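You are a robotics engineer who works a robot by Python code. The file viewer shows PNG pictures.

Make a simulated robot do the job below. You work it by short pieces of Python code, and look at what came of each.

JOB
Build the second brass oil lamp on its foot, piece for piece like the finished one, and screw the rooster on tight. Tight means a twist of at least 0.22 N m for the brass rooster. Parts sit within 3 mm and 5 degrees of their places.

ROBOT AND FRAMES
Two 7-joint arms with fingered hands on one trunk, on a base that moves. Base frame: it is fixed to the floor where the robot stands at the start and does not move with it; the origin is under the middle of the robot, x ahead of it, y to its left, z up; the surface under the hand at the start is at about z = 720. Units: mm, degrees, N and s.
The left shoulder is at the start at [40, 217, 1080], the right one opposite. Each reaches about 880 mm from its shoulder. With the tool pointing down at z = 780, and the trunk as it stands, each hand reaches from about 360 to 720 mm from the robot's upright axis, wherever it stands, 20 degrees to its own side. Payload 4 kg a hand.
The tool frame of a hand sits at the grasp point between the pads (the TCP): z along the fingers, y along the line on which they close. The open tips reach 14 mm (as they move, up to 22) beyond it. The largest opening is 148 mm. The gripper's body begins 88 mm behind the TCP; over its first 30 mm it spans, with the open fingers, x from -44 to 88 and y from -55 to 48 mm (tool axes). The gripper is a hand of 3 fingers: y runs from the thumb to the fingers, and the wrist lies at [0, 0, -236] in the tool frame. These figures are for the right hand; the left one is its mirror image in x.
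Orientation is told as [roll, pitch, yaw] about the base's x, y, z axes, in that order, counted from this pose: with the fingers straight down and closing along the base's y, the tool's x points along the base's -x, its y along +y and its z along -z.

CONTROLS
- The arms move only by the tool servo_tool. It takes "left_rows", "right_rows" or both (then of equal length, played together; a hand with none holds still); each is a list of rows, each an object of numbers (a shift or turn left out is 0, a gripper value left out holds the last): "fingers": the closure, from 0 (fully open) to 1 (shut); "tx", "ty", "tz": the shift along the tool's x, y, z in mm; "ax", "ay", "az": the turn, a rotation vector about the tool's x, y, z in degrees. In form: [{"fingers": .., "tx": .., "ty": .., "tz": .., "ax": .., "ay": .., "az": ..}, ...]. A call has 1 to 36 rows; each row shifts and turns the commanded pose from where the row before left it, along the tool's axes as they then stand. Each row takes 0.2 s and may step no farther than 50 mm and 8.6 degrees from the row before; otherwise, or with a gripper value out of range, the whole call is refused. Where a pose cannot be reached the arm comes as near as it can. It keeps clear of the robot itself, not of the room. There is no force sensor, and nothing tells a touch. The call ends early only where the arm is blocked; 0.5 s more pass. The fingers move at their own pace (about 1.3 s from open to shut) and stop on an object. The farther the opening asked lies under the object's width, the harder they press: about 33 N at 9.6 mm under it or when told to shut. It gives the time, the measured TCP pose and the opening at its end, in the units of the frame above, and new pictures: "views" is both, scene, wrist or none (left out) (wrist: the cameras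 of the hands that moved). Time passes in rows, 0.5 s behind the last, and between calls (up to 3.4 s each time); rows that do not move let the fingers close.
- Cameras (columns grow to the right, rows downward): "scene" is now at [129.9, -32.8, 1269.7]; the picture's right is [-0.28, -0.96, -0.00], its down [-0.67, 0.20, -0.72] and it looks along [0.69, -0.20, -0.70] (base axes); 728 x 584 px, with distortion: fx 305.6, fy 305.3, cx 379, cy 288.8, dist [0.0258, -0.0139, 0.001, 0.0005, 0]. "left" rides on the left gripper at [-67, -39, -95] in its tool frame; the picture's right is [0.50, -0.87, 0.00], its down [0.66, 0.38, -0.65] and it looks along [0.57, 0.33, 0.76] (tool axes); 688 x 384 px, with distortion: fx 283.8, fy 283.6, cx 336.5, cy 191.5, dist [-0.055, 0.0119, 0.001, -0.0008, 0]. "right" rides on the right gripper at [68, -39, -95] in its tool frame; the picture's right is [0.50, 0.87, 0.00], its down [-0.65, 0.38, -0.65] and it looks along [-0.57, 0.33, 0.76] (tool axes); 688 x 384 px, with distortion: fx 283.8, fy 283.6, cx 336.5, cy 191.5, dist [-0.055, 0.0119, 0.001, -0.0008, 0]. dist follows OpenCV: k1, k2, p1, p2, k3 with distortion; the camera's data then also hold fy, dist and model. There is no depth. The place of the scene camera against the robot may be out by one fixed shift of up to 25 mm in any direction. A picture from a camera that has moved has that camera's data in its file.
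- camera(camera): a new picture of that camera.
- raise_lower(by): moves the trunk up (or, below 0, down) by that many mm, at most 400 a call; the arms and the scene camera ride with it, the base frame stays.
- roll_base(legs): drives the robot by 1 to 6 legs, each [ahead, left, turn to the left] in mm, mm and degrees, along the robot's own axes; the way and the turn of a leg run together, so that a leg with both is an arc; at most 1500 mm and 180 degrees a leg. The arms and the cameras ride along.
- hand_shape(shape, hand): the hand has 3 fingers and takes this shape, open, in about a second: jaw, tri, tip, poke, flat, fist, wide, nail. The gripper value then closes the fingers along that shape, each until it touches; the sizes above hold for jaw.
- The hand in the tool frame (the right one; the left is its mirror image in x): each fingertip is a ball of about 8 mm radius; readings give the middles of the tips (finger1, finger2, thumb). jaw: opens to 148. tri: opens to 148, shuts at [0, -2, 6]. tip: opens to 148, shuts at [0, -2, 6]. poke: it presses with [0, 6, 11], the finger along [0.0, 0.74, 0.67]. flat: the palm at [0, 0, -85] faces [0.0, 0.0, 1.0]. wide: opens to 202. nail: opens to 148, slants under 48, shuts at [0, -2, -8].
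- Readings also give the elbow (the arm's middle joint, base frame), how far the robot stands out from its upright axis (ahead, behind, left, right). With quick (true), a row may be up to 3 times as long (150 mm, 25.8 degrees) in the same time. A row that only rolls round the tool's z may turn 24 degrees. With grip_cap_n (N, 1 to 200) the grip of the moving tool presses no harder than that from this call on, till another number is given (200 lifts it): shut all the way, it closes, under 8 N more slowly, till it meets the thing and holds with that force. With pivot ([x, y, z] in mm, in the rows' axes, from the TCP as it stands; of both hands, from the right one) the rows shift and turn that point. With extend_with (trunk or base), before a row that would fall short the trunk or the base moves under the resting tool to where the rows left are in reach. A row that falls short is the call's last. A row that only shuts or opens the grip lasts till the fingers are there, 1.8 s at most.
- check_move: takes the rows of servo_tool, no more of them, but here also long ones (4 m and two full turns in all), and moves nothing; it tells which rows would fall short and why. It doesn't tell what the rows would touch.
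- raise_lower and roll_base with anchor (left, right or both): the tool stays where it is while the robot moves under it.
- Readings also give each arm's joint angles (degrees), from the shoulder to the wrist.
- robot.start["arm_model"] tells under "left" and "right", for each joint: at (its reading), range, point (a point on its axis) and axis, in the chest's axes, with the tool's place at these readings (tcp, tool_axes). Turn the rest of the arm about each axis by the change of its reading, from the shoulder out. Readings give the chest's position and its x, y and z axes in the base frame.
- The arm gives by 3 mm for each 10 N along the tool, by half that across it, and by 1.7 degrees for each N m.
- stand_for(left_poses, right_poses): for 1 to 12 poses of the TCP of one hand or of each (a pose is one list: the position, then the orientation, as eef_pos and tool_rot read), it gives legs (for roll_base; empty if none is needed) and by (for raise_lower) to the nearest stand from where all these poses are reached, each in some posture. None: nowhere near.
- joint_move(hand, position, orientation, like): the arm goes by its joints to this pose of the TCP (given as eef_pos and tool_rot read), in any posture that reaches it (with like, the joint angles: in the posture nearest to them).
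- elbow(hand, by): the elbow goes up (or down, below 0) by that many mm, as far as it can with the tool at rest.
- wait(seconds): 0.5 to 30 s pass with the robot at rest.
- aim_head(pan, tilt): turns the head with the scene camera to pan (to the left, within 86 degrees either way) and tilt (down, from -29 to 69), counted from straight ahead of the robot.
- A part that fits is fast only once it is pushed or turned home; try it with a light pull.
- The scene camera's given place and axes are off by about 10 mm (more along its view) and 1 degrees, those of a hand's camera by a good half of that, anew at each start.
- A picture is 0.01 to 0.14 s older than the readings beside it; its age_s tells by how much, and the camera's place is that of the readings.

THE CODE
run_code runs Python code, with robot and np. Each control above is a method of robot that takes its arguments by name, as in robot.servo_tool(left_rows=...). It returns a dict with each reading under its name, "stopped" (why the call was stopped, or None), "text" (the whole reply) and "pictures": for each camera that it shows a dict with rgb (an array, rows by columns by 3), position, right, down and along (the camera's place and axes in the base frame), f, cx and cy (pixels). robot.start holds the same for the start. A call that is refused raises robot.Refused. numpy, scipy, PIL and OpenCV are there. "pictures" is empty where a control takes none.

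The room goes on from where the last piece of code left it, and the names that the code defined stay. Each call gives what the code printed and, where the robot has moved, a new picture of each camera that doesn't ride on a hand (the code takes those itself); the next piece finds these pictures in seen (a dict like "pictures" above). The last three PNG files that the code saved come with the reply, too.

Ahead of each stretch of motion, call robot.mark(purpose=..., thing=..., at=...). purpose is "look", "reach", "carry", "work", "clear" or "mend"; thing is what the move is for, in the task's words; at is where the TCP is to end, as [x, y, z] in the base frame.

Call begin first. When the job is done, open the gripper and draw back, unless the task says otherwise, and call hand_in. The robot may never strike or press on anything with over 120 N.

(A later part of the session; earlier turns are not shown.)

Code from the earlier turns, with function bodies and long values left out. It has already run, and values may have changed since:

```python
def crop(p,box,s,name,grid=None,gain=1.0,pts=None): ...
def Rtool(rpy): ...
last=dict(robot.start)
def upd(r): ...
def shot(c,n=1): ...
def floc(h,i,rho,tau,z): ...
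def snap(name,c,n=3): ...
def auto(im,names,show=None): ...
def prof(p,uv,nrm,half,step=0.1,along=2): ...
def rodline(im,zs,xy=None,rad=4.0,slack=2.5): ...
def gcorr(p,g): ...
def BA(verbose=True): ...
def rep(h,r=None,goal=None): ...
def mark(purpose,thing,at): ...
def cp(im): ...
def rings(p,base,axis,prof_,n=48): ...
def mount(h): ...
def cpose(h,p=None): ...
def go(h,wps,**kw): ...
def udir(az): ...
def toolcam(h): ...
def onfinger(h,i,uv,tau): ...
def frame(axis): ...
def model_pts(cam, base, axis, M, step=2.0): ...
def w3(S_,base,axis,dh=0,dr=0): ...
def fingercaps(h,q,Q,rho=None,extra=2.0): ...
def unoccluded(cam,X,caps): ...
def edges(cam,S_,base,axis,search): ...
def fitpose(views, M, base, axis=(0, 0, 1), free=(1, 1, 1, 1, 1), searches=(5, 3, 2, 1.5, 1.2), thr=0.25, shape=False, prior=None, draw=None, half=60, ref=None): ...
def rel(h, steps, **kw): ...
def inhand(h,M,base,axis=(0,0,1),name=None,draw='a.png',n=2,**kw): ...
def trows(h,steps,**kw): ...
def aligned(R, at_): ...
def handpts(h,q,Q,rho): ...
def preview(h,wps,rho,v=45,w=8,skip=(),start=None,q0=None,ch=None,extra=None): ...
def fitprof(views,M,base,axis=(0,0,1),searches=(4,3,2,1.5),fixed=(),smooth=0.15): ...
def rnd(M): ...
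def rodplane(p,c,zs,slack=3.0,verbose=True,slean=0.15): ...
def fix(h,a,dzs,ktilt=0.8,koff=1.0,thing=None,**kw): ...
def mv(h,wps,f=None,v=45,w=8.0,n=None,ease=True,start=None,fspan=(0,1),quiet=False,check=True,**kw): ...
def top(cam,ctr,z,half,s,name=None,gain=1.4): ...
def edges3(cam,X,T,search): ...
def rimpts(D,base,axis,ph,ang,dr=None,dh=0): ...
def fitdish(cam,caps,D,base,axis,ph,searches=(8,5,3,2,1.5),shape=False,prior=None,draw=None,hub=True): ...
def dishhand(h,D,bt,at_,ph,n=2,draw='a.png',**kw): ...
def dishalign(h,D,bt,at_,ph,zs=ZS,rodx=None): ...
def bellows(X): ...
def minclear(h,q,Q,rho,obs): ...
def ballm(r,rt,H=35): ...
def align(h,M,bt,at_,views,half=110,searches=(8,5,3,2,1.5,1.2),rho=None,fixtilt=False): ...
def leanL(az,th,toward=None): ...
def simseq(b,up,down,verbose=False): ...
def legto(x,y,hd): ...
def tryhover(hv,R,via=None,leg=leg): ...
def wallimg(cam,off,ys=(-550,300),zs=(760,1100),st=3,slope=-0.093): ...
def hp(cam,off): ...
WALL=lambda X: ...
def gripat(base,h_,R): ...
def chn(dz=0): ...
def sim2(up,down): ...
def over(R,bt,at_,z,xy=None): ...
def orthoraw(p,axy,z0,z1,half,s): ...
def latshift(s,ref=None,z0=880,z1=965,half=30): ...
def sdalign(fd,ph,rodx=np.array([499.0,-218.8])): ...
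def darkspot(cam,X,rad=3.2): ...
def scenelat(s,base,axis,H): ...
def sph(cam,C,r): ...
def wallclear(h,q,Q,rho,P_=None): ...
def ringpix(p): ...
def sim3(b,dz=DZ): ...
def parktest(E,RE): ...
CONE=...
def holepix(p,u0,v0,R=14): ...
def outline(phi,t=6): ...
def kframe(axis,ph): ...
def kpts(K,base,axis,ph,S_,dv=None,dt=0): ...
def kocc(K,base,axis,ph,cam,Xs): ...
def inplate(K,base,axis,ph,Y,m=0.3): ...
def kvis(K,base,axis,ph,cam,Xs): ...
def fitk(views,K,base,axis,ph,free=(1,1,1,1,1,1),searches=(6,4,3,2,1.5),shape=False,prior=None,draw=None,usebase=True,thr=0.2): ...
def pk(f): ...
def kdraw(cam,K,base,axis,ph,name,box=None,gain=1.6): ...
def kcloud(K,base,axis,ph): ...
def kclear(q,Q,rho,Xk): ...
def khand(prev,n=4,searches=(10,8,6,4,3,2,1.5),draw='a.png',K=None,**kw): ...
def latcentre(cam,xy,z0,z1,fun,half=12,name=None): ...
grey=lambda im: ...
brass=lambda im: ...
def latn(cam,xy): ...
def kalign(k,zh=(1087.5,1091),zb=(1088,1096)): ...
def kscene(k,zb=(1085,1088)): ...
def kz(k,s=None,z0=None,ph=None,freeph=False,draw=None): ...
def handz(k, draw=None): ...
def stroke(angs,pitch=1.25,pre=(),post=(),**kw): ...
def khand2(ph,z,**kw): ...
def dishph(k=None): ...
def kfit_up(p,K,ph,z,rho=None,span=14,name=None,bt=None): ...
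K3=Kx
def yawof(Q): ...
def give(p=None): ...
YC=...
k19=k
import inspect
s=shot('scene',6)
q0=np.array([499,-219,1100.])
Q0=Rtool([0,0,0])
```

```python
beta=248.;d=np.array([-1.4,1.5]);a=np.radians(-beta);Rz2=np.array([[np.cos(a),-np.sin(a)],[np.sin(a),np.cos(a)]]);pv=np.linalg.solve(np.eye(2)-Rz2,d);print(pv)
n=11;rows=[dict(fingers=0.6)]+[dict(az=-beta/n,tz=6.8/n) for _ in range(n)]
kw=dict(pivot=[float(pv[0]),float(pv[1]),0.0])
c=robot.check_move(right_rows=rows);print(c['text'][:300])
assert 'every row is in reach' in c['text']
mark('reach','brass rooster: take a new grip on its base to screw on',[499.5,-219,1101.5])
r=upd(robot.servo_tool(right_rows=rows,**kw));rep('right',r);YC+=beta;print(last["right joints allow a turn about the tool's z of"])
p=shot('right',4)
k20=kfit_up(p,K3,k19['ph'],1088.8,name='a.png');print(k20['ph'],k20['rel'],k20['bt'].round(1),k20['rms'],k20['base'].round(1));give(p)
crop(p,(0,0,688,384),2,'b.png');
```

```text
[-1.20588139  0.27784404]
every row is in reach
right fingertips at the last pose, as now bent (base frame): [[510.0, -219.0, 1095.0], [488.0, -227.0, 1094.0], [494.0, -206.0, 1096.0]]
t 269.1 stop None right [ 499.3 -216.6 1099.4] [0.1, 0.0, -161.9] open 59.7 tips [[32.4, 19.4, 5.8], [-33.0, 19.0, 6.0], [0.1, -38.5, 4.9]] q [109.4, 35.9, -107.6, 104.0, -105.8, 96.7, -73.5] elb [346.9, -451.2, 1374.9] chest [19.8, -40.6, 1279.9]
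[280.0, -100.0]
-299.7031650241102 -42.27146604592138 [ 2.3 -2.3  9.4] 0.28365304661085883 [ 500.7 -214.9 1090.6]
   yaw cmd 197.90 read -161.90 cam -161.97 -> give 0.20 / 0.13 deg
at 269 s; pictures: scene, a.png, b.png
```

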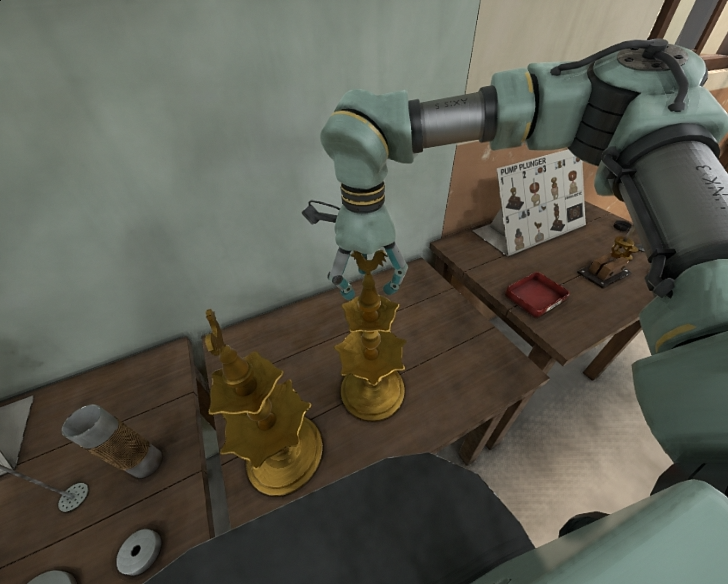

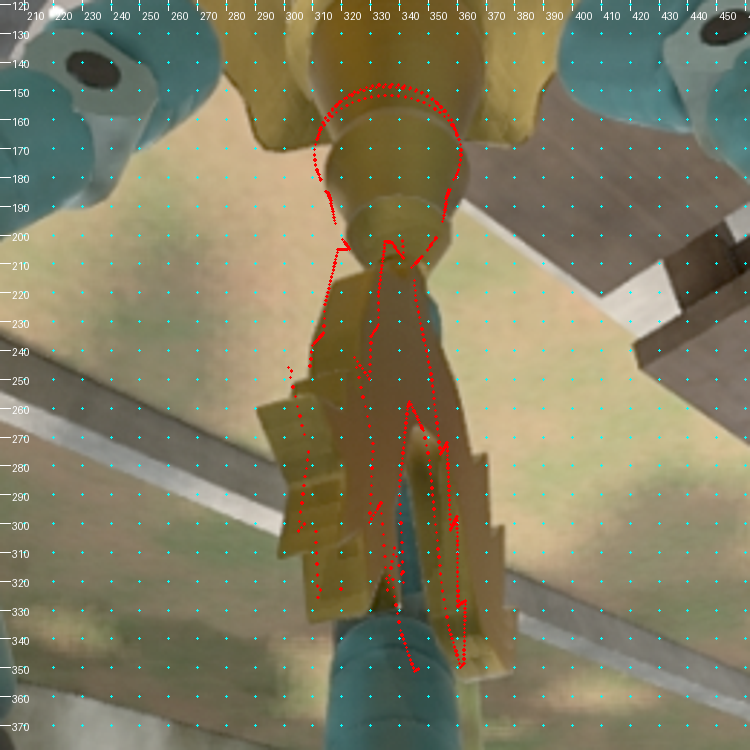

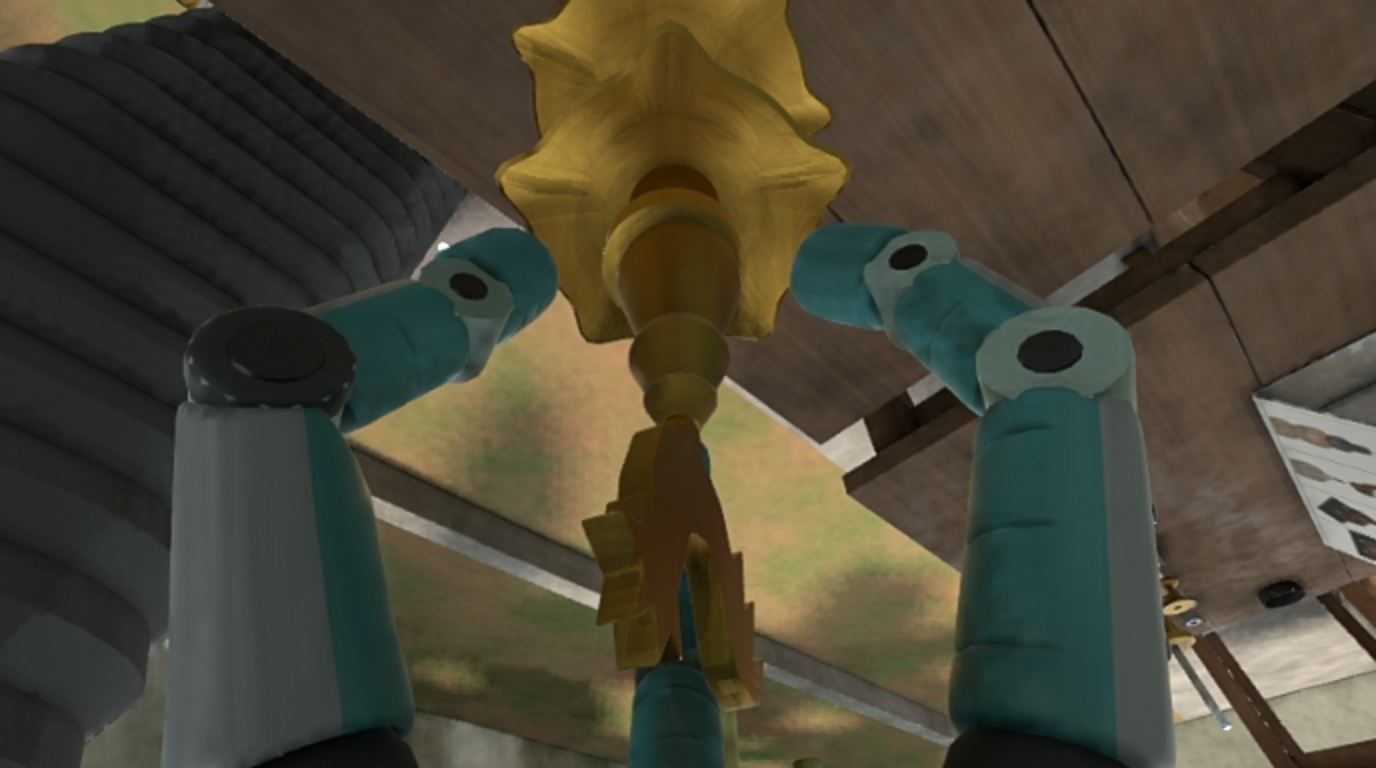

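```python
best=None
for bx in(-3,-1.5,0):
  for by in (-1,0.5,2):
    for bz in(9.5,11.5,13):
        f=kfit_up(p,K3,k19['ph'],1088.8,span=4,bt=np.array([bx,by,bz]));sc=f['n'][0][0]/(f['rms']+.25)
        if best is None or sc>best[0]: best=(sc,f)
k20=best[1];print(best[0],k20['n'],k20['ph'],k20['rel'],k20['bt'].round(1),k20['rms'],k20['base'].round(1));kdraw(k20['cam'],K3,k20['base'],k20['axis'],k20['ph'],'a.png')
handz(k20);kz(k20);
```

```text
338.0024703698129 [(192, 67)] -289.2181469017265 -52.75648559400734 [-0.4  1.1  9.4] 0.31804318557178085 [ 499.3 -218.9 1090.5]
  small dish [ 498.14 -219.98 1004.65] [ 0.07 -0.17] ph 49.5 (104, 0) in tool [-1.81  1.68 95.32] rooster above dish base 85.89
  scene z 1089.56 (stack 0.0 -0.2) ph -289.2 rms 0.50 [(161, 72)]
at 269 s; pictures: a.png
```

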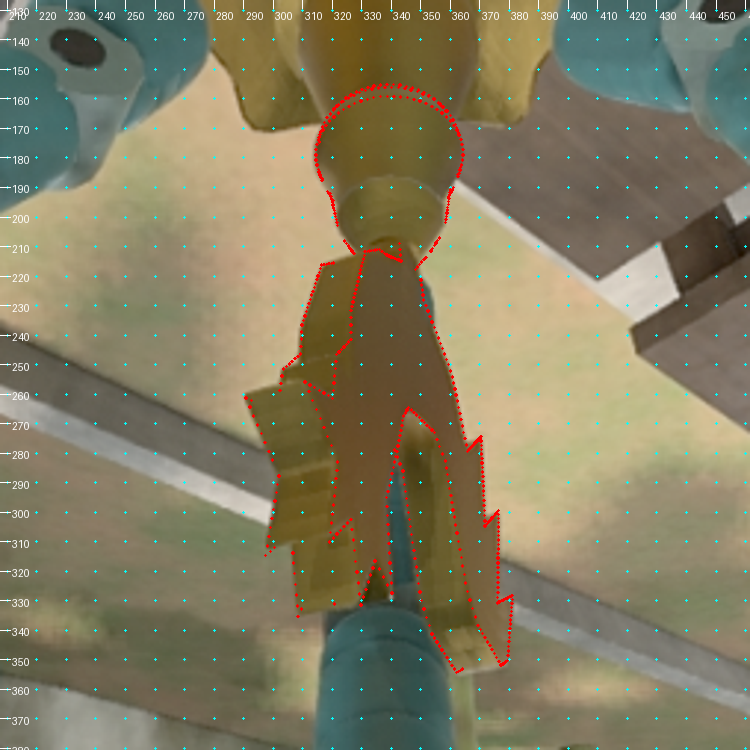

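```python
def kstep(prev,turn,name=None,n=4):
    p=shot('right',n);best=None
    for dph in (-turn,-turn*0.66,-turn*0.33,0) if turn else (0,):
        for db in ([0,0,0],[0,0,1.5],[0,-1.5,0],[0,-1.5,1.5]):
            f=kfit_up(p,K3,prev['ph']+dph,1088.8,span=0,bt=prev['bt']+np.array(db));sc=f['n'][0][0]/(f['rms']+.25)
            if best is None or sc>best[0]: best=(sc,f)
    k=best[1];print('  ph %.1f (moved %.1f of %.1f) rel %.1f tail %.1f bt'%(k['ph'],prev['ph']-k['ph'],turn,k['rel'],(k['rel']+180)%120),k['bt'].round(1),'rms %.2f'%k['rms'],k['n'])
    if name: kdraw(k['cam'],K3,k['base'],k['axis'],k['ph'],name)
    k['tips']=np.array(last['right_fingertips']);k['yc']=YC;k['give']=give(p)
    t=k['tips'];c0=t.mean(0);print('  tip az',np.degrees(np.arctan2(t[:,1]-c0[1],t[:,0]-c0[0])).round(1),'rad',np.hypot(t[:,1]-c0[1],t[:,0]-c0[0]).round(1))
    return k
mark('work','brass rooster: screw it on',[499.3,-218.5,1100])
r=stroke([14,14],pre=[dict(ty=1.8,tz=-0.6),dict(fingers=1.0)],grip_cap_n=200);YC-=28
k21=kstep(k20,28,'a.png');dishph();crop(k21['p'],(0,0,688,384),2,'b.png');
```

```text
t 272.3 stop None right [ 502.2 -217.7 1098.3] [0.1, 0.0, 170.1] open 19.1 tips [[13.8, 7.7, 4.3], [-14.5, 9.8, 5.4], [-0.4, -15.2, 5.6]] q [107.8, 36.3, -105.4, 104.0, -107.8, 98.8, -46.1] elb [345.9, -450.7, 1364.1] chest [20.3, -41.0, 1279.9]
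  turn left [250.0, -120.0]
  ph -312.3 (moved 23.1 of 28.0) rel -57.6 tail 2.4 bt [-0.3  0.   8.1] rms 0.34 [(193, 40)]
   yaw cmd 169.90 read 170.10 cam 170.08 -> give 0.20 / 0.18 deg
  tip az [ 26.1 147.4 -90.1] rad [15.8 16.8 16. ]
  dish phases [np.float64(60.4), np.float64(49.1)]
at 272 s; pictures: scene, a.png, b.png
```

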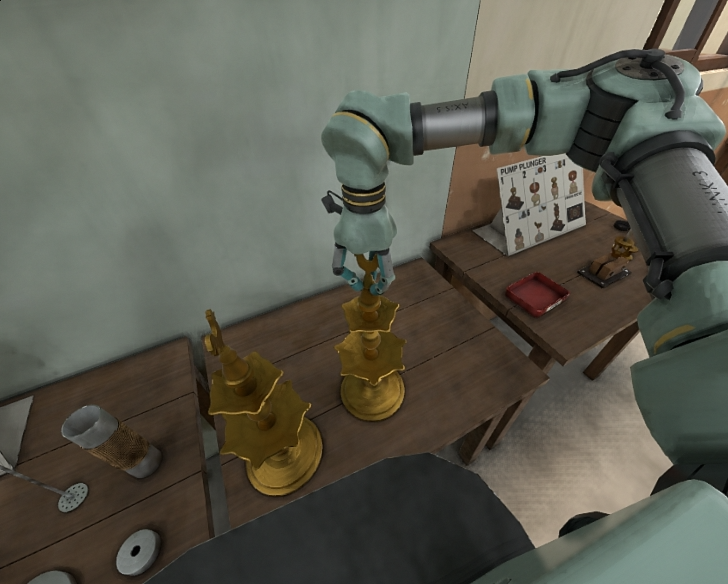

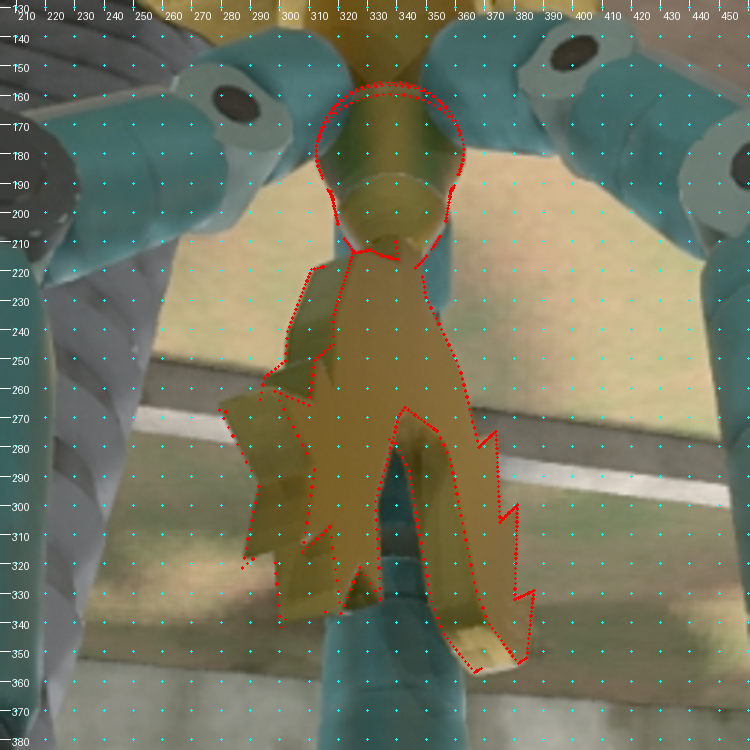

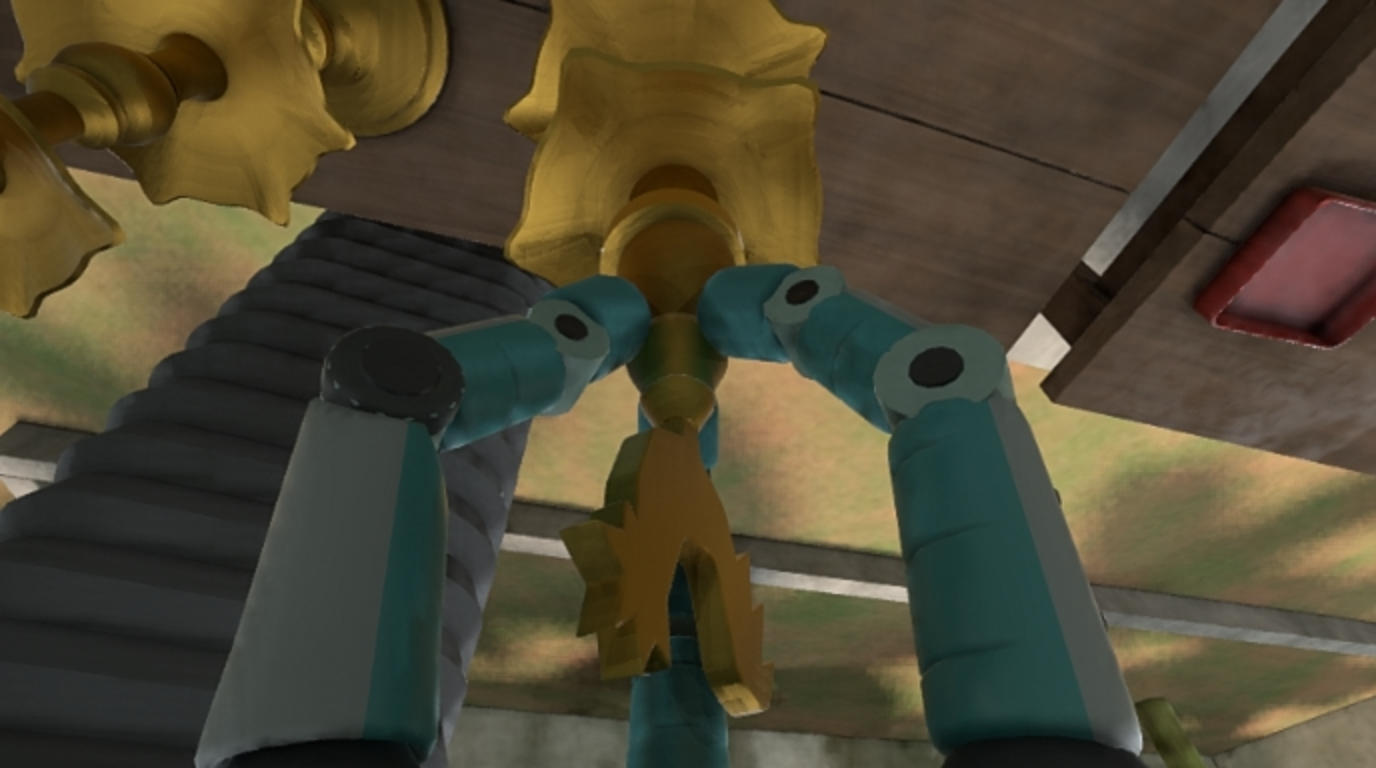

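```python
r=stroke([14,14],pitch=-8);YC-=28
k22=kstep(k21,28,'a.png');dishph();
```

```text
t 273.3 stop None right [ 500.7 -218.6 1098. ] [0.3, 0.2, 141.9] open 19.1 tips [[13.8, 7.7, 4.3], [-14.5, 9.7, 4.7], [-0.4, -15.2, 5.6]] q [106.3, 36.6, -103.1, 104.0, -109.9, 101.1, -18.6] elb [349.0, -454.2, 1356.4] chest [21.3, -40.9, 1280.4]
  turn left [220.0, -150.0]
  ph -342.3 (moved 30.0 of 28.0) rel -55.9 tail 4.1 bt [-0.5  0.1  8.4] rms 0.34 [(193, 40)]
   yaw cmd 141.90 read 141.90 cam 141.83 -> give 0.00 / -0.07 deg
  tip az [ 26.2 147.6 -90.1] rad [15.8 16.7 15.9]
  dish phases [np.float64(60.5), np.float64(49.2)]
at 273 s; pictures: scene, a.png
```

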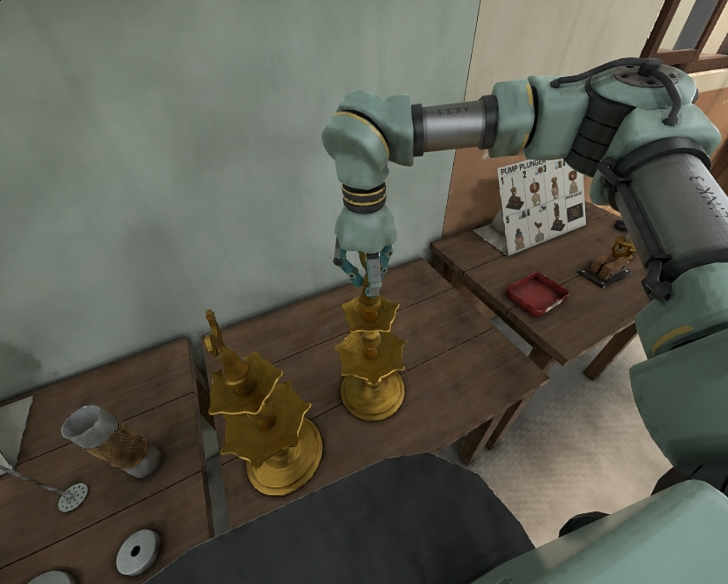

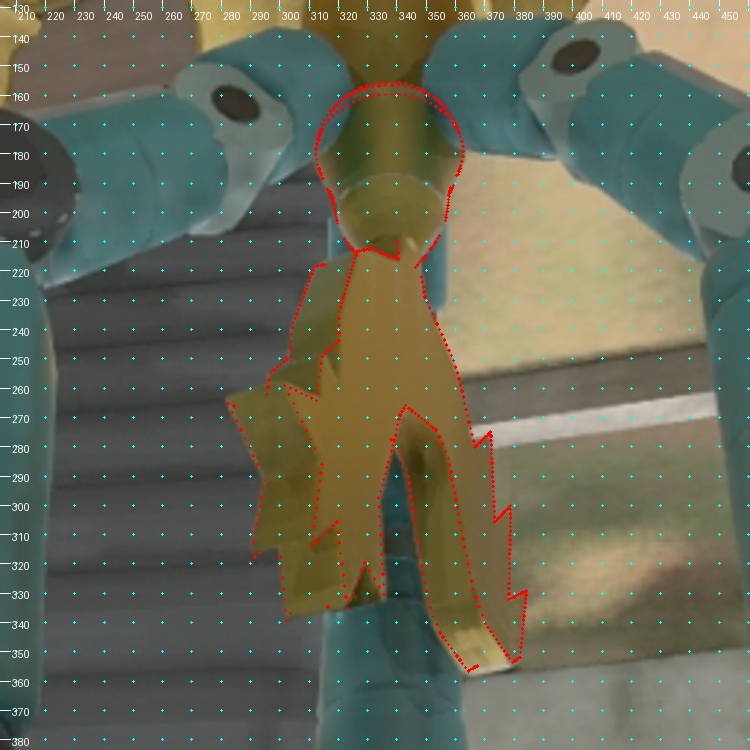

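```python
r=stroke([18,18],pitch=0);YC-=36
k23=kstep(k22,36);dishph();
```

```text
t 274.2 stop None right [ 501.2 -220.5 1097.6] [0.1, 0.4, 105.9] open 19.1 tips [[12.6, 6.3, 3.9], [-14.5, 9.7, 4.7], [0.3, -14.0, 4.2]] q [104.1, 37.1, -99.8, 104.1, -112.9, 104.3, 16.4] elb [348.7, -456.3, 1348.7] chest [21.8, -41.0, 1280.4]
  turn left [190.0, -190.0]
  ph -378.6 (moved 36.3 of 36.0) rel -55.6 tail 4.4 bt [-0.4  0.4  7.8] rms 0.34 [(193, 38)]
   yaw cmd 105.90 read 105.90 cam 105.81 -> give 0.00 / -0.09 deg
  tip az [ 23.2 147.1 -86.7] rad [14.3 16.6 14.7]
  dish phases [np.float64(60.3), np.float64(48.9)]
at 274 s; pictures: scene
```

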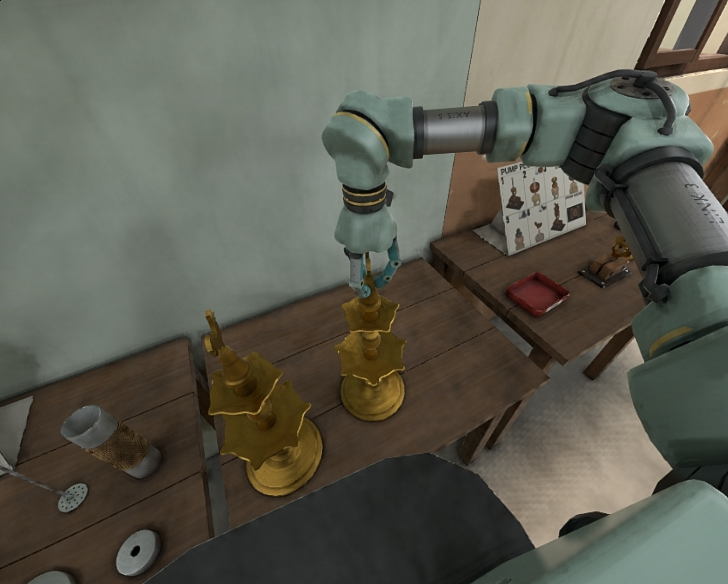

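```python
r=stroke([18,18],pitch=-8);YC-=36
k24=kstep(k23,36,'a.png');dishph();handz(k24);
```

```text
t 275.2 stop None right [ 500.6 -221.  1097.8] [-0.2, 0.2, 69.6] open 19.1 tips [[12.8, 8.3, 4.8], [-14.5, 9.7, 4.7], [0.3, -14.0, 4.2]] q [101.4, 37.4, -96.0, 104.1, -116.1, 107.9, 51.2] elb [352.2, -458.9, 1334.6] chest [21.1, -41.9, 1281.1]
  turn left [150.0, -220.0]
  ph -414.5 (moved 36.0 of 36.0) rel -55.8 tail 4.2 bt [-0.2  0.7  7.9] rms 0.47 [(193, 36)]
   yaw cmd 69.90 read 69.60 cam 69.66 -> give -0.30 / -0.24 deg
  tip az [ 27.7 149.2 -87.1] rad [15.  16.3 15.4]
  dish phases [np.float64(60.0), np.float64(48.9)]
  small dish [ 498.62 -219.97 1004.19] [ 0.05 -0.  ] ph 48.5 (128, 0) in tool [-0.51  1.65 93.41] rooster above dish base 85.48
at 275 s; pictures: scene, a.png
```

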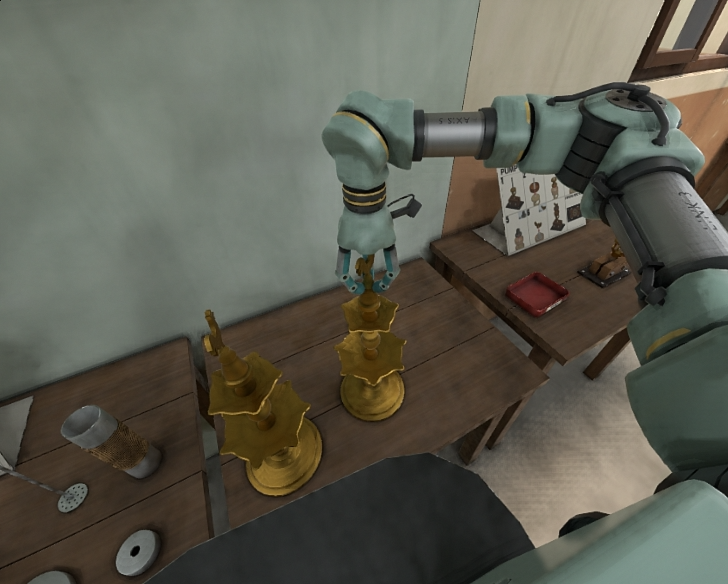

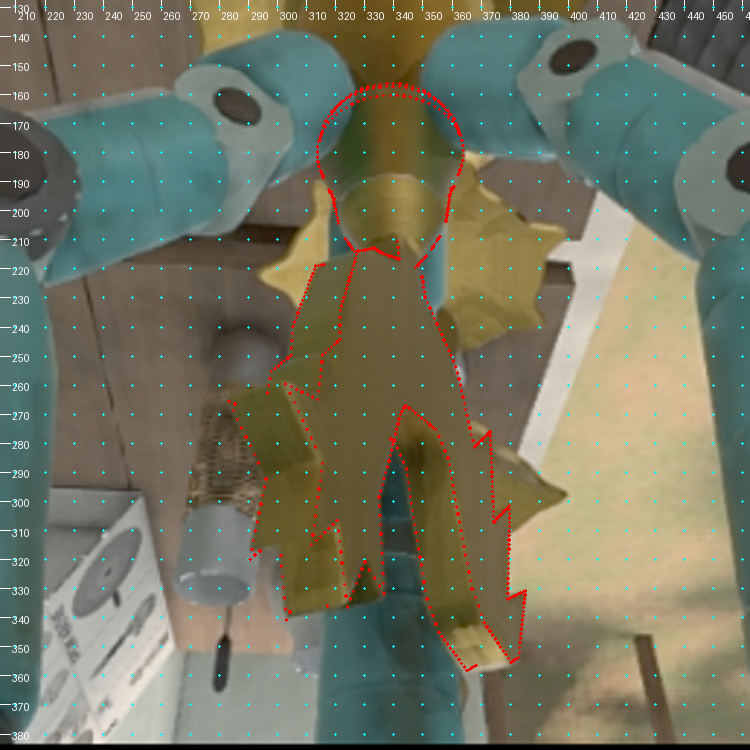

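```python
r=stroke([18,18],pitch=-3);YC-=36
k25=kstep(k24,36);dishph();handz(k25);
```

```text
t 276.0 stop None right [ 498.9 -221.3 1096.8] [-0.1, 0.3, 33.9] open 19.1 tips [[12.8, 8.3, 4.8], [-14.5, 9.7, 4.7], [0.3, -14.0, 4.2]] q [98.6, 37.5, -91.9, 103.9, -119.5, 112.2, 85.0] elb [352.0, -456.7, 1323.0] chest [21.0, -42.0, 1281.1]
  turn left [110.0, -260.0]
  ph -451.0 (moved 36.5 of 36.0) rel -55.0 tail 5.0 bt [-0.5  0.5  7.9] rms 0.29 [(194, 38)]
   yaw cmd 33.90 read 33.90 cam 33.92 -> give 0.00 / 0.02 deg
  tip az [ 27.7 149.2 -87.1] rad [15.  16.3 15.4]
  dish phases [np.float64(59.4), np.float64(49.2)]
  small dish [ 500.67 -219.01 1001.43] [2.27 0.06] ph 48.2 (133, 0) in tool [-3.03  1.29 95.37] rooster above dish base 87.45
at 276 s; pictures: scene
```

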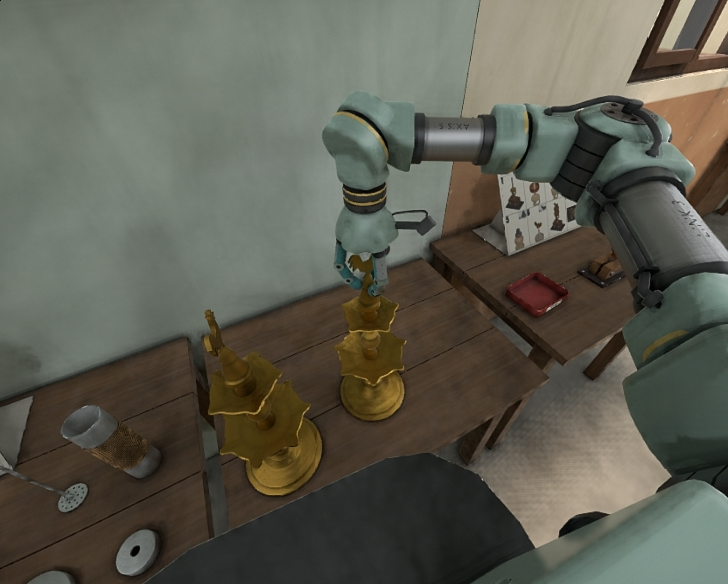

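```python
r=stroke([21,21],pitch=-3);YC-=42
k26=kstep(k25,42);dishph();handz(k26);
```

```text
t 276.9 stop None right [ 498.  -220.7 1097.1] [-0.3, 0.4, -8.0] open 19.0 tips [[14.0, 8.4, 4.1], [-14.5, 9.7, 4.7], [0.3, -14.0, 4.2]] q [94.8, 37.5, -86.5, 104.0, -124.4, 117.8, 124.5] elb [352.3, -457.9, 1305.5] chest [20.9, -41.6, 1281.0]
  turn left [70.0, -300.0]
  ph -492.6 (moved 41.6 of 42.0) rel -55.4 tail 4.6 bt [-0.2  0.5  8. ] rms 0.31 [(192, 40)]
   yaw cmd -8.10 read -8.00 cam -8.02 -> give 0.10 / 0.08 deg
  tip az [ 26.6 150.  -88.6] rad [15.7 16.7 15.4]
  dish phases [np.float64(60.3), np.float64(48.6)]
  small dish [ 501.1  -219.46 1000.33] [0.01 0.85] ph 47.7 (145, 0) in tool [-3.77  2.32 96.5 ] rooster above dish base 88.50
at 277 s; pictures: scene
```

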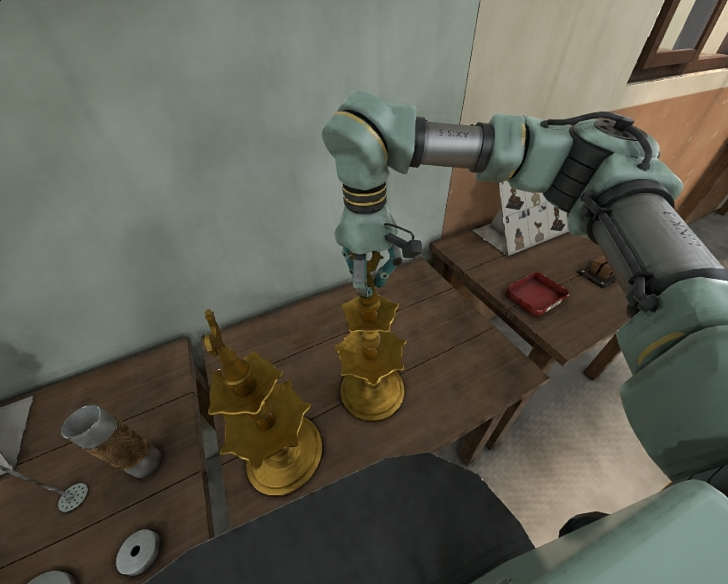

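```python
r=stroke([18,18,18],pitch=0);YC-=54
k27=kstep(k26,54,'a.png');dishph();handz(k27);kz(k27);
```

```text
t 278.1 stop None right [ 498.4 -218.4 1097. ] [-0.3, 0.2, -62.1] open 19.0 tips [[13.2, 8.2, 5.6], [-14.5, 9.7, 4.7], [0.8, -15.5, 3.8]] q [89.3, 37.0, -78.5, 104.3, -132.4, 126.1, 174.3] elb [358.4, -457.3, 1283.9] chest [18.6, -40.3, 1280.3]
  turn left [20.0, -360.0]
  ph -546.8 (moved 54.2 of 54.0) rel -55.4 tail 4.6 bt [-0.2  0.5  8. ] rms 0.38 [(192, 38)]
   yaw cmd -62.10 read -62.10 cam -62.13 -> give 0.00 / -0.03 deg
  tip az [ 29.  148.2 -86.6] rad [15.3 16.9 16.3]
  dish phases [np.float64(60.2), np.float64(49.1)]
  small dish [ 501.07 -220.4  1002.15] [ 1.56 -0.07] ph 48.5 (128, 0) in tool [-2.67  2.49 95.15] rooster above dish base 87.14
  scene z 1087.86 (stack 0.2 -0.2) ph -546.8 rms 0.22 [(149, 38)]
at 278 s; pictures: scene, a.png
```

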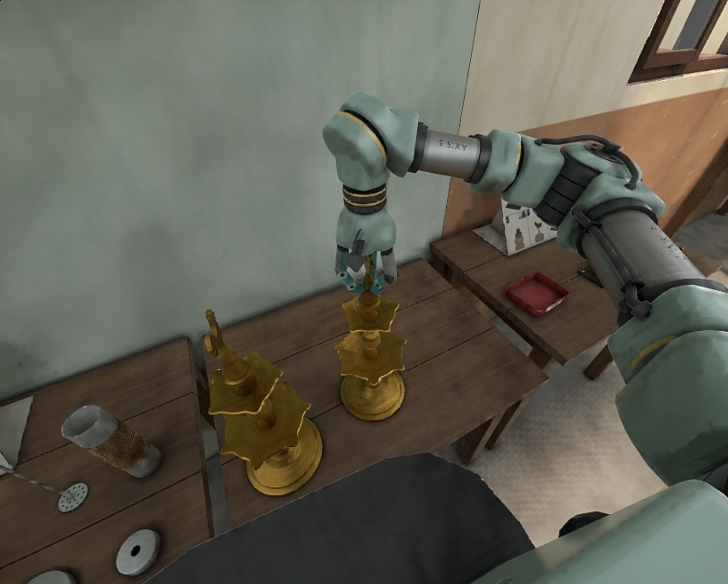

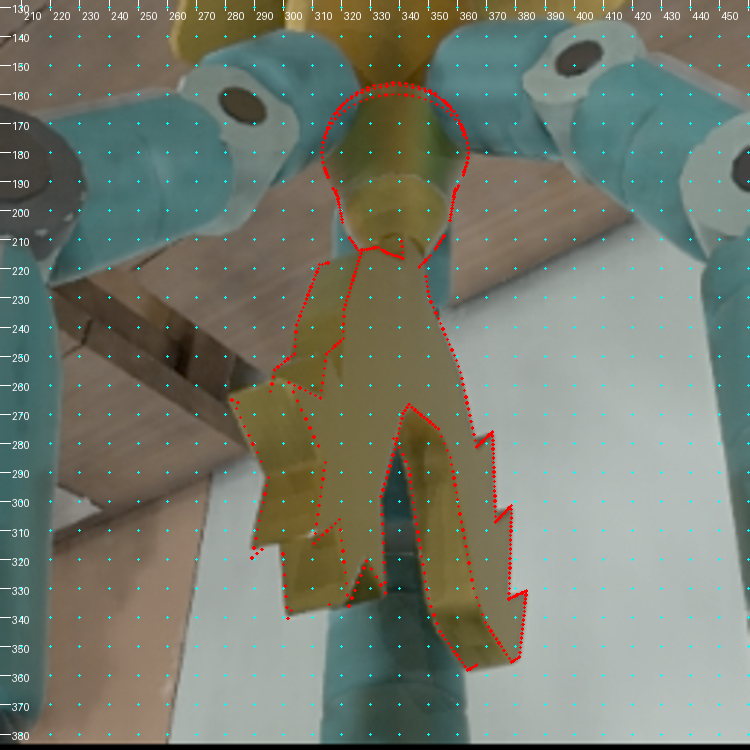

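```python
beta=352.
n=15;rows=[dict(fingers=0.6)]+[dict(az=-beta/n,tz=1.5/n) for _ in range(n)]
c=robot.check_move(right_rows=rows);print(c['text'][:200])
assert 'every row is in reach' in c['text']
mark('reach','brass rooster: take a new grip on its base to tighten',[499.5,-219,1100])
r=upd(robot.servo_tool(right_rows=rows));rep('right',r);YC+=beta;print(last["right joints allow a turn about the tool's z of"])
kk=dict(k27);kk['bt']=np.array([-0.2,0.5,10.5])
k28=kstep(kk,0,'a.png');dishph();handz(k28);kz(k28);crop(k28['p'],(0,0,688,384),2,'b.png');
```

```text
every row is in reach
right fingertips at the last pose, as now bent (base frame): [[504.0, -204.0, 1096.0], [514.0, -230.0, 1096.0], [487.0, -224.0, 1097.0]]
t 282.9 stop None right [ 501.2 -218.3 1101.1] [0.1, 0.0, -69.7] open 59.2 tips [[33.0, 19.2, 6.1], [-32.3, 19.4, 5.0], [-0.3, -38.3, 5.8]] q [113.3, 35.0, -113.3, 103.8, -101.0, 91.7, -165.2] elb [339.7, -444.2, 1391.7] chest [18.2, -40.0, 1280.3]
[360.0, 0.0]
  ph -547.0 (moved 0.2 of 0.0) rel -62.6 tail 117.4 bt [ 1.  -1.7 12. ] rms 0.33 [(194, 61)]
   yaw cmd 289.90 read -69.70 cam -69.57 -> give 0.40 / 0.53 deg
  tip az [ 30.2 149.2 -90.6] rad [38.  37.7 38.4]
  dish phases [np.float64(59.3), np.float64(49.3)]
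  small dish [ 500.97 -218.25 1001.36] [ 2.16 -0.78] ph 49.1 (130, 0) in tool [-3.600e-01 -9.000e-02  9.881e+01] rooster above dish base 86.85
  scene z 1088.44 (stack 0.0 -0.2) ph -547.0 rms 0.30 [(158, 72)]
at 283 s; pictures: scene, a.png, b.png
```

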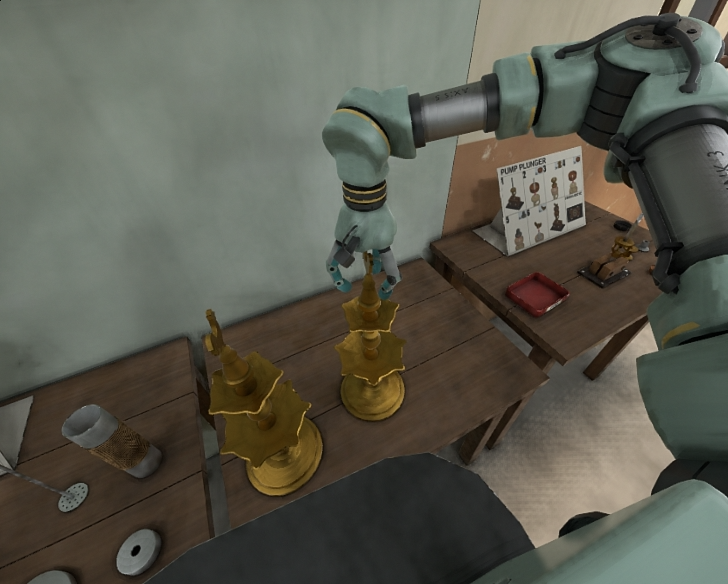

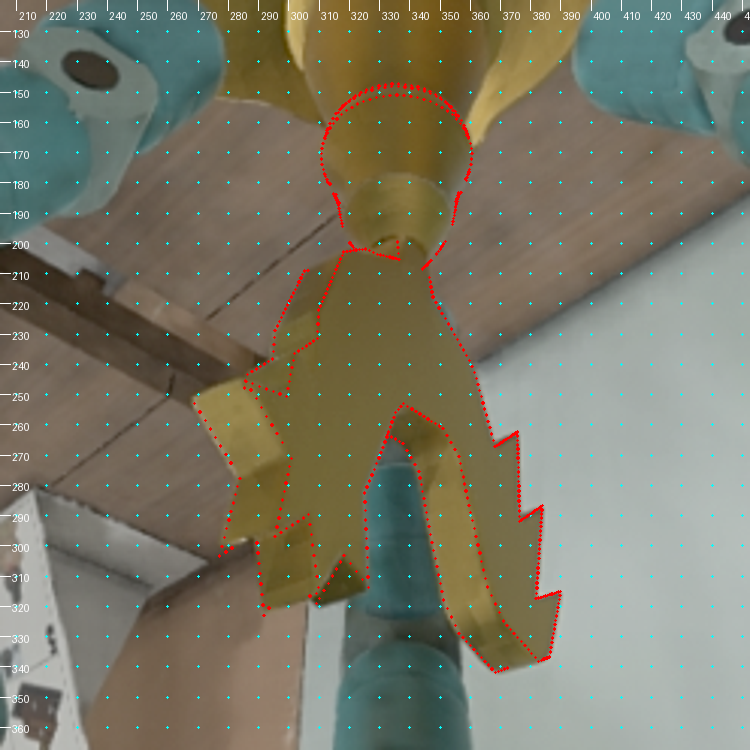

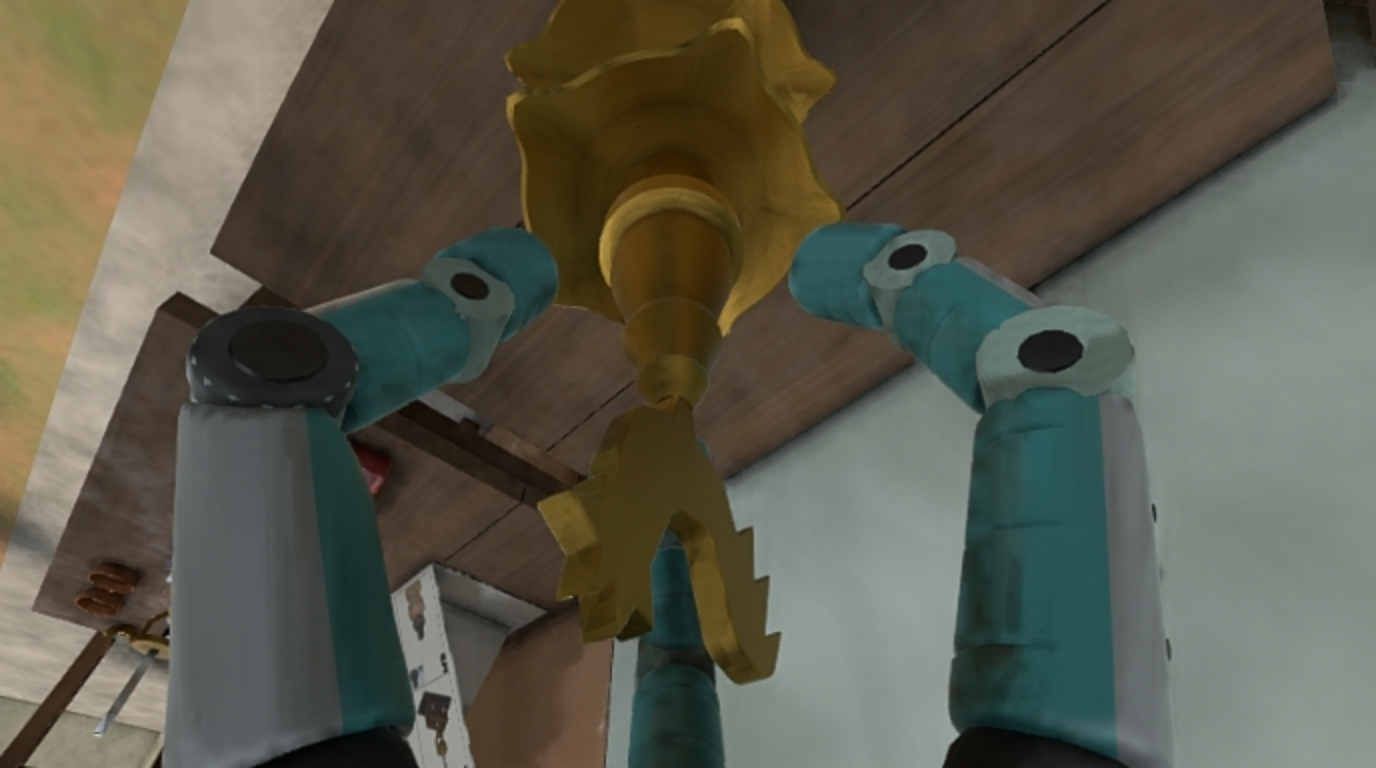

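```python
mark('work','brass rooster: screw it tight',[499.3,-218.5,1099])
r=stroke([21,21],pitch=9,pre=[dict(tx=0.9,ty=-0.9),dict(fingers=1.0)]);YC-=42
kk=dict(k28);kk['bt']=np.array([0,0,11.])
k29=kstep(kk,42,'a.png');dishph();
```

```text
t 285.9 stop None right [ 499.5 -218.7 1102. ] [0.1, -0.1, -112.0] open 19.7 tips [[12.4, 5.3, 5.1], [-12.4, 9.9, 5.5], [-0.2, -15.5, 4.6]] q [111.8, 35.3, -110.7, 103.9, -103.2, 94.1, -123.0] elb [339.2, -447.4, 1384.1] chest [18.2, -40.3, 1280.3]
  turn left [330.0, -50.0]
  ph -579.0 (moved 32.1 of 42.0) rel -72.9 tail 107.1 bt [-0.4 -1.6 12.7] rms 0.30 [(197, 26)]
   yaw cmd 247.90 read -112.00 cam -111.90 -> give 0.10 / 0.20 deg
  tip az [ 23.4 141.  -90.5] rad [13.6 15.9 15.4]
  dish phases [np.float64(60.5), np.float64(48.7)]
at 286 s; pictures: scene, a.png
```

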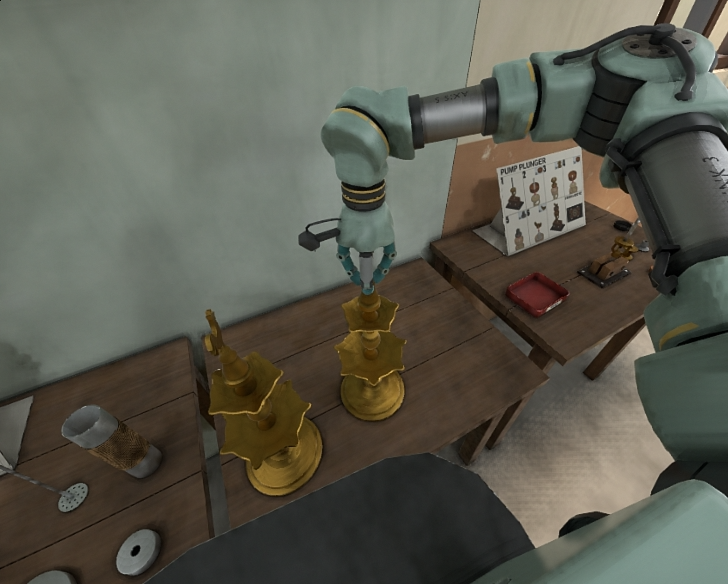

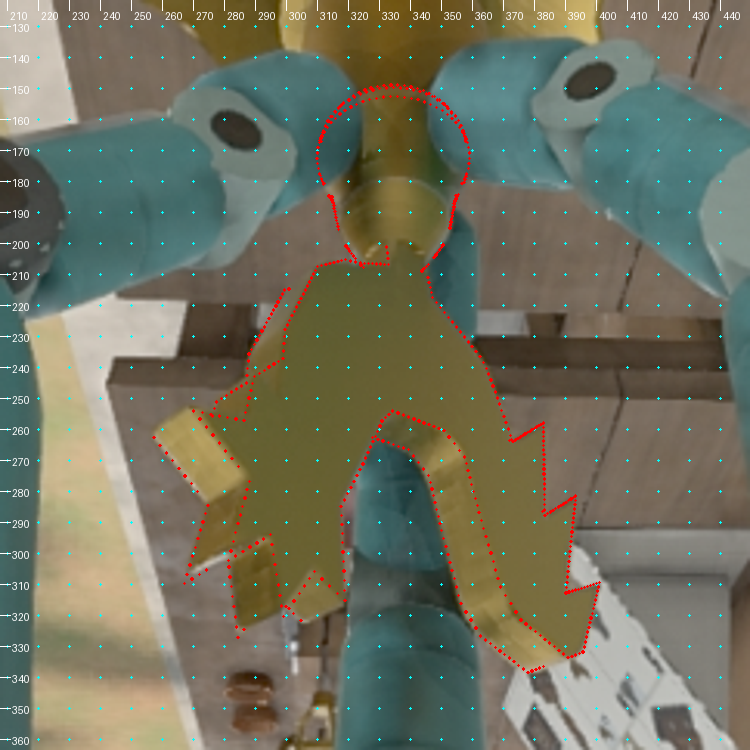

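```python
r=stroke([12,12],pitch=9);YC-=24
k30=kstep(k29,24,'a.png');dishph();
```

```text
t 286.9 stop None right [ 499.9 -218.8 1102.5] [0.5, 0.1, -136.0] open 19.3 tips [[12.1, 5.4, 5.1], [-12.4, 9.9, 5.5], [-0.2, -15.5, 4.6]] q [110.9, 35.7, -109.1, 104.0, -104.7, 95.6, -99.3] elb [342.3, -448.2, 1379.9] chest [17.7, -38.7, 1280.4]
  turn left [300.0, -70.0]
  ph -602.8 (moved 23.8 of 24.0) rel -73.2 tail 106.8 bt [-0.8 -1.1 13.8] rms 0.29 [(195, 24)]
   yaw cmd 223.90 read -136.00 cam -136.04 -> give 0.10 / 0.06 deg
  tip az [ 24.  140.8 -90.1] rad [13.4 15.8 15.4]
  dish phases [np.float64(60.1), np.float64(48.6)]
at 287 s; pictures: scene, a.png
```

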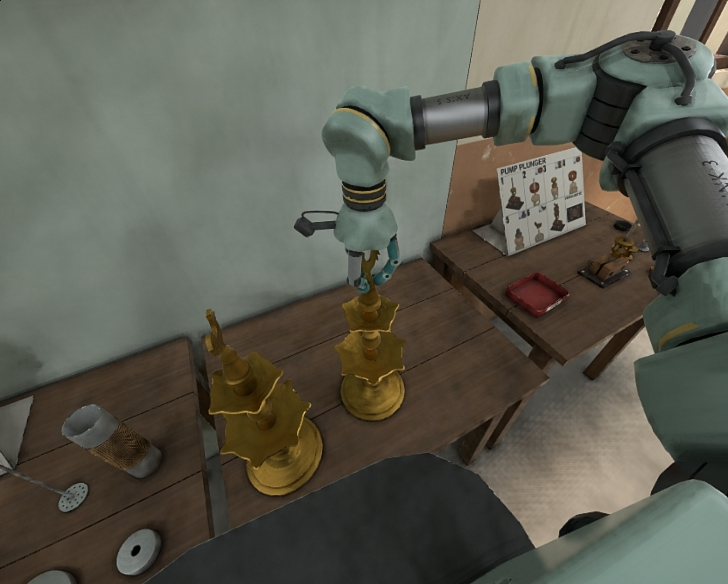

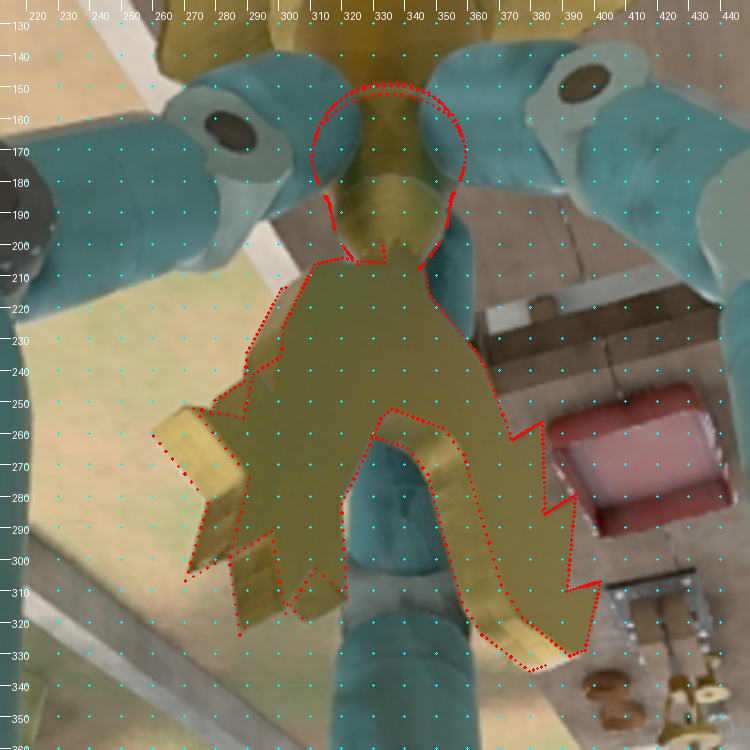

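```python
r=stroke([20,20],pitch=6);YC-=40
k31=kstep(k30,40);dishph();
```

```text
t 287.9 stop None right [ 500.6 -219.4 1104. ] [0.2, 0.5, -175.9] open 19.4 tips [[11.2, 6.3, 5.5], [-12.9, 8.9, 5.1], [-0.2, -15.5, 4.6]] q [108.9, 36.3, -106.1, 104.1, -107.2, 98.3, -59.9] elb [345.6, -451.6, 1371.5] chest [19.0, -39.7, 1279.8]
  turn left [260.0, -110.0]
  ph -644.2 (moved 41.3 of 40.0) rel -71.7 tail 108.3 bt [-1.1 -1.2 13.8] rms 0.30 [(199, 25)]
   yaw cmd 183.90 read -175.90 cam -175.88 -> give 0.20 / 0.22 deg
  tip az [ 28.4 143.7 -88.4] rad [13.5 15.2 15.4]
  dish phases [np.float64(60.4), np.float64(48.6)]
at 288 s; pictures: scene
```

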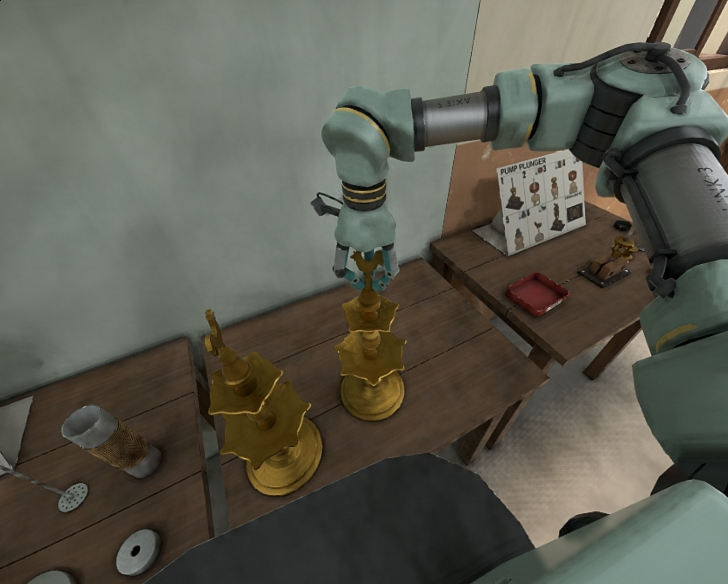

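```python
r=stroke([20,20],pitch=1.25);YC-=40
k32=kstep(k31,40);dishph();kz(k32);
```

```text
t 288.8 stop None right [ 499.5 -219.9 1102.9] [-0.1, 0.4, 143.9] open 19.3 tips [[9.9, 7.8, 3.9], [-12.4, 8.4, 4.9], [-0.2, -15.5, 4.6]] q [106.7, 36.9, -102.7, 104.0, -109.9, 101.6, -21.2] elb [345.2, -453.9, 1359.5] chest [18.9, -40.1, 1279.8]
  turn left [220.0, -150.0]
  ph -687.5 (moved 43.4 of 40.0) rel -68.4 tail 111.6 bt [-1.4 -1.8 14.4] rms 0.30 [(197, 23)]
   yaw cmd 143.90 read 143.90 cam 144.12 -> give 0.00 / 0.22 deg
  tip az [ 35.  144.6 -87.5] rad [13.2 14.1 15.7]
  dish phases [np.float64(59.7), np.float64(48.9)]
  scene z 1087.87 (stack 0.2 -0.4) ph -687.5 rms 0.30 [(79, 15)]
at 289 s; pictures: scene
```

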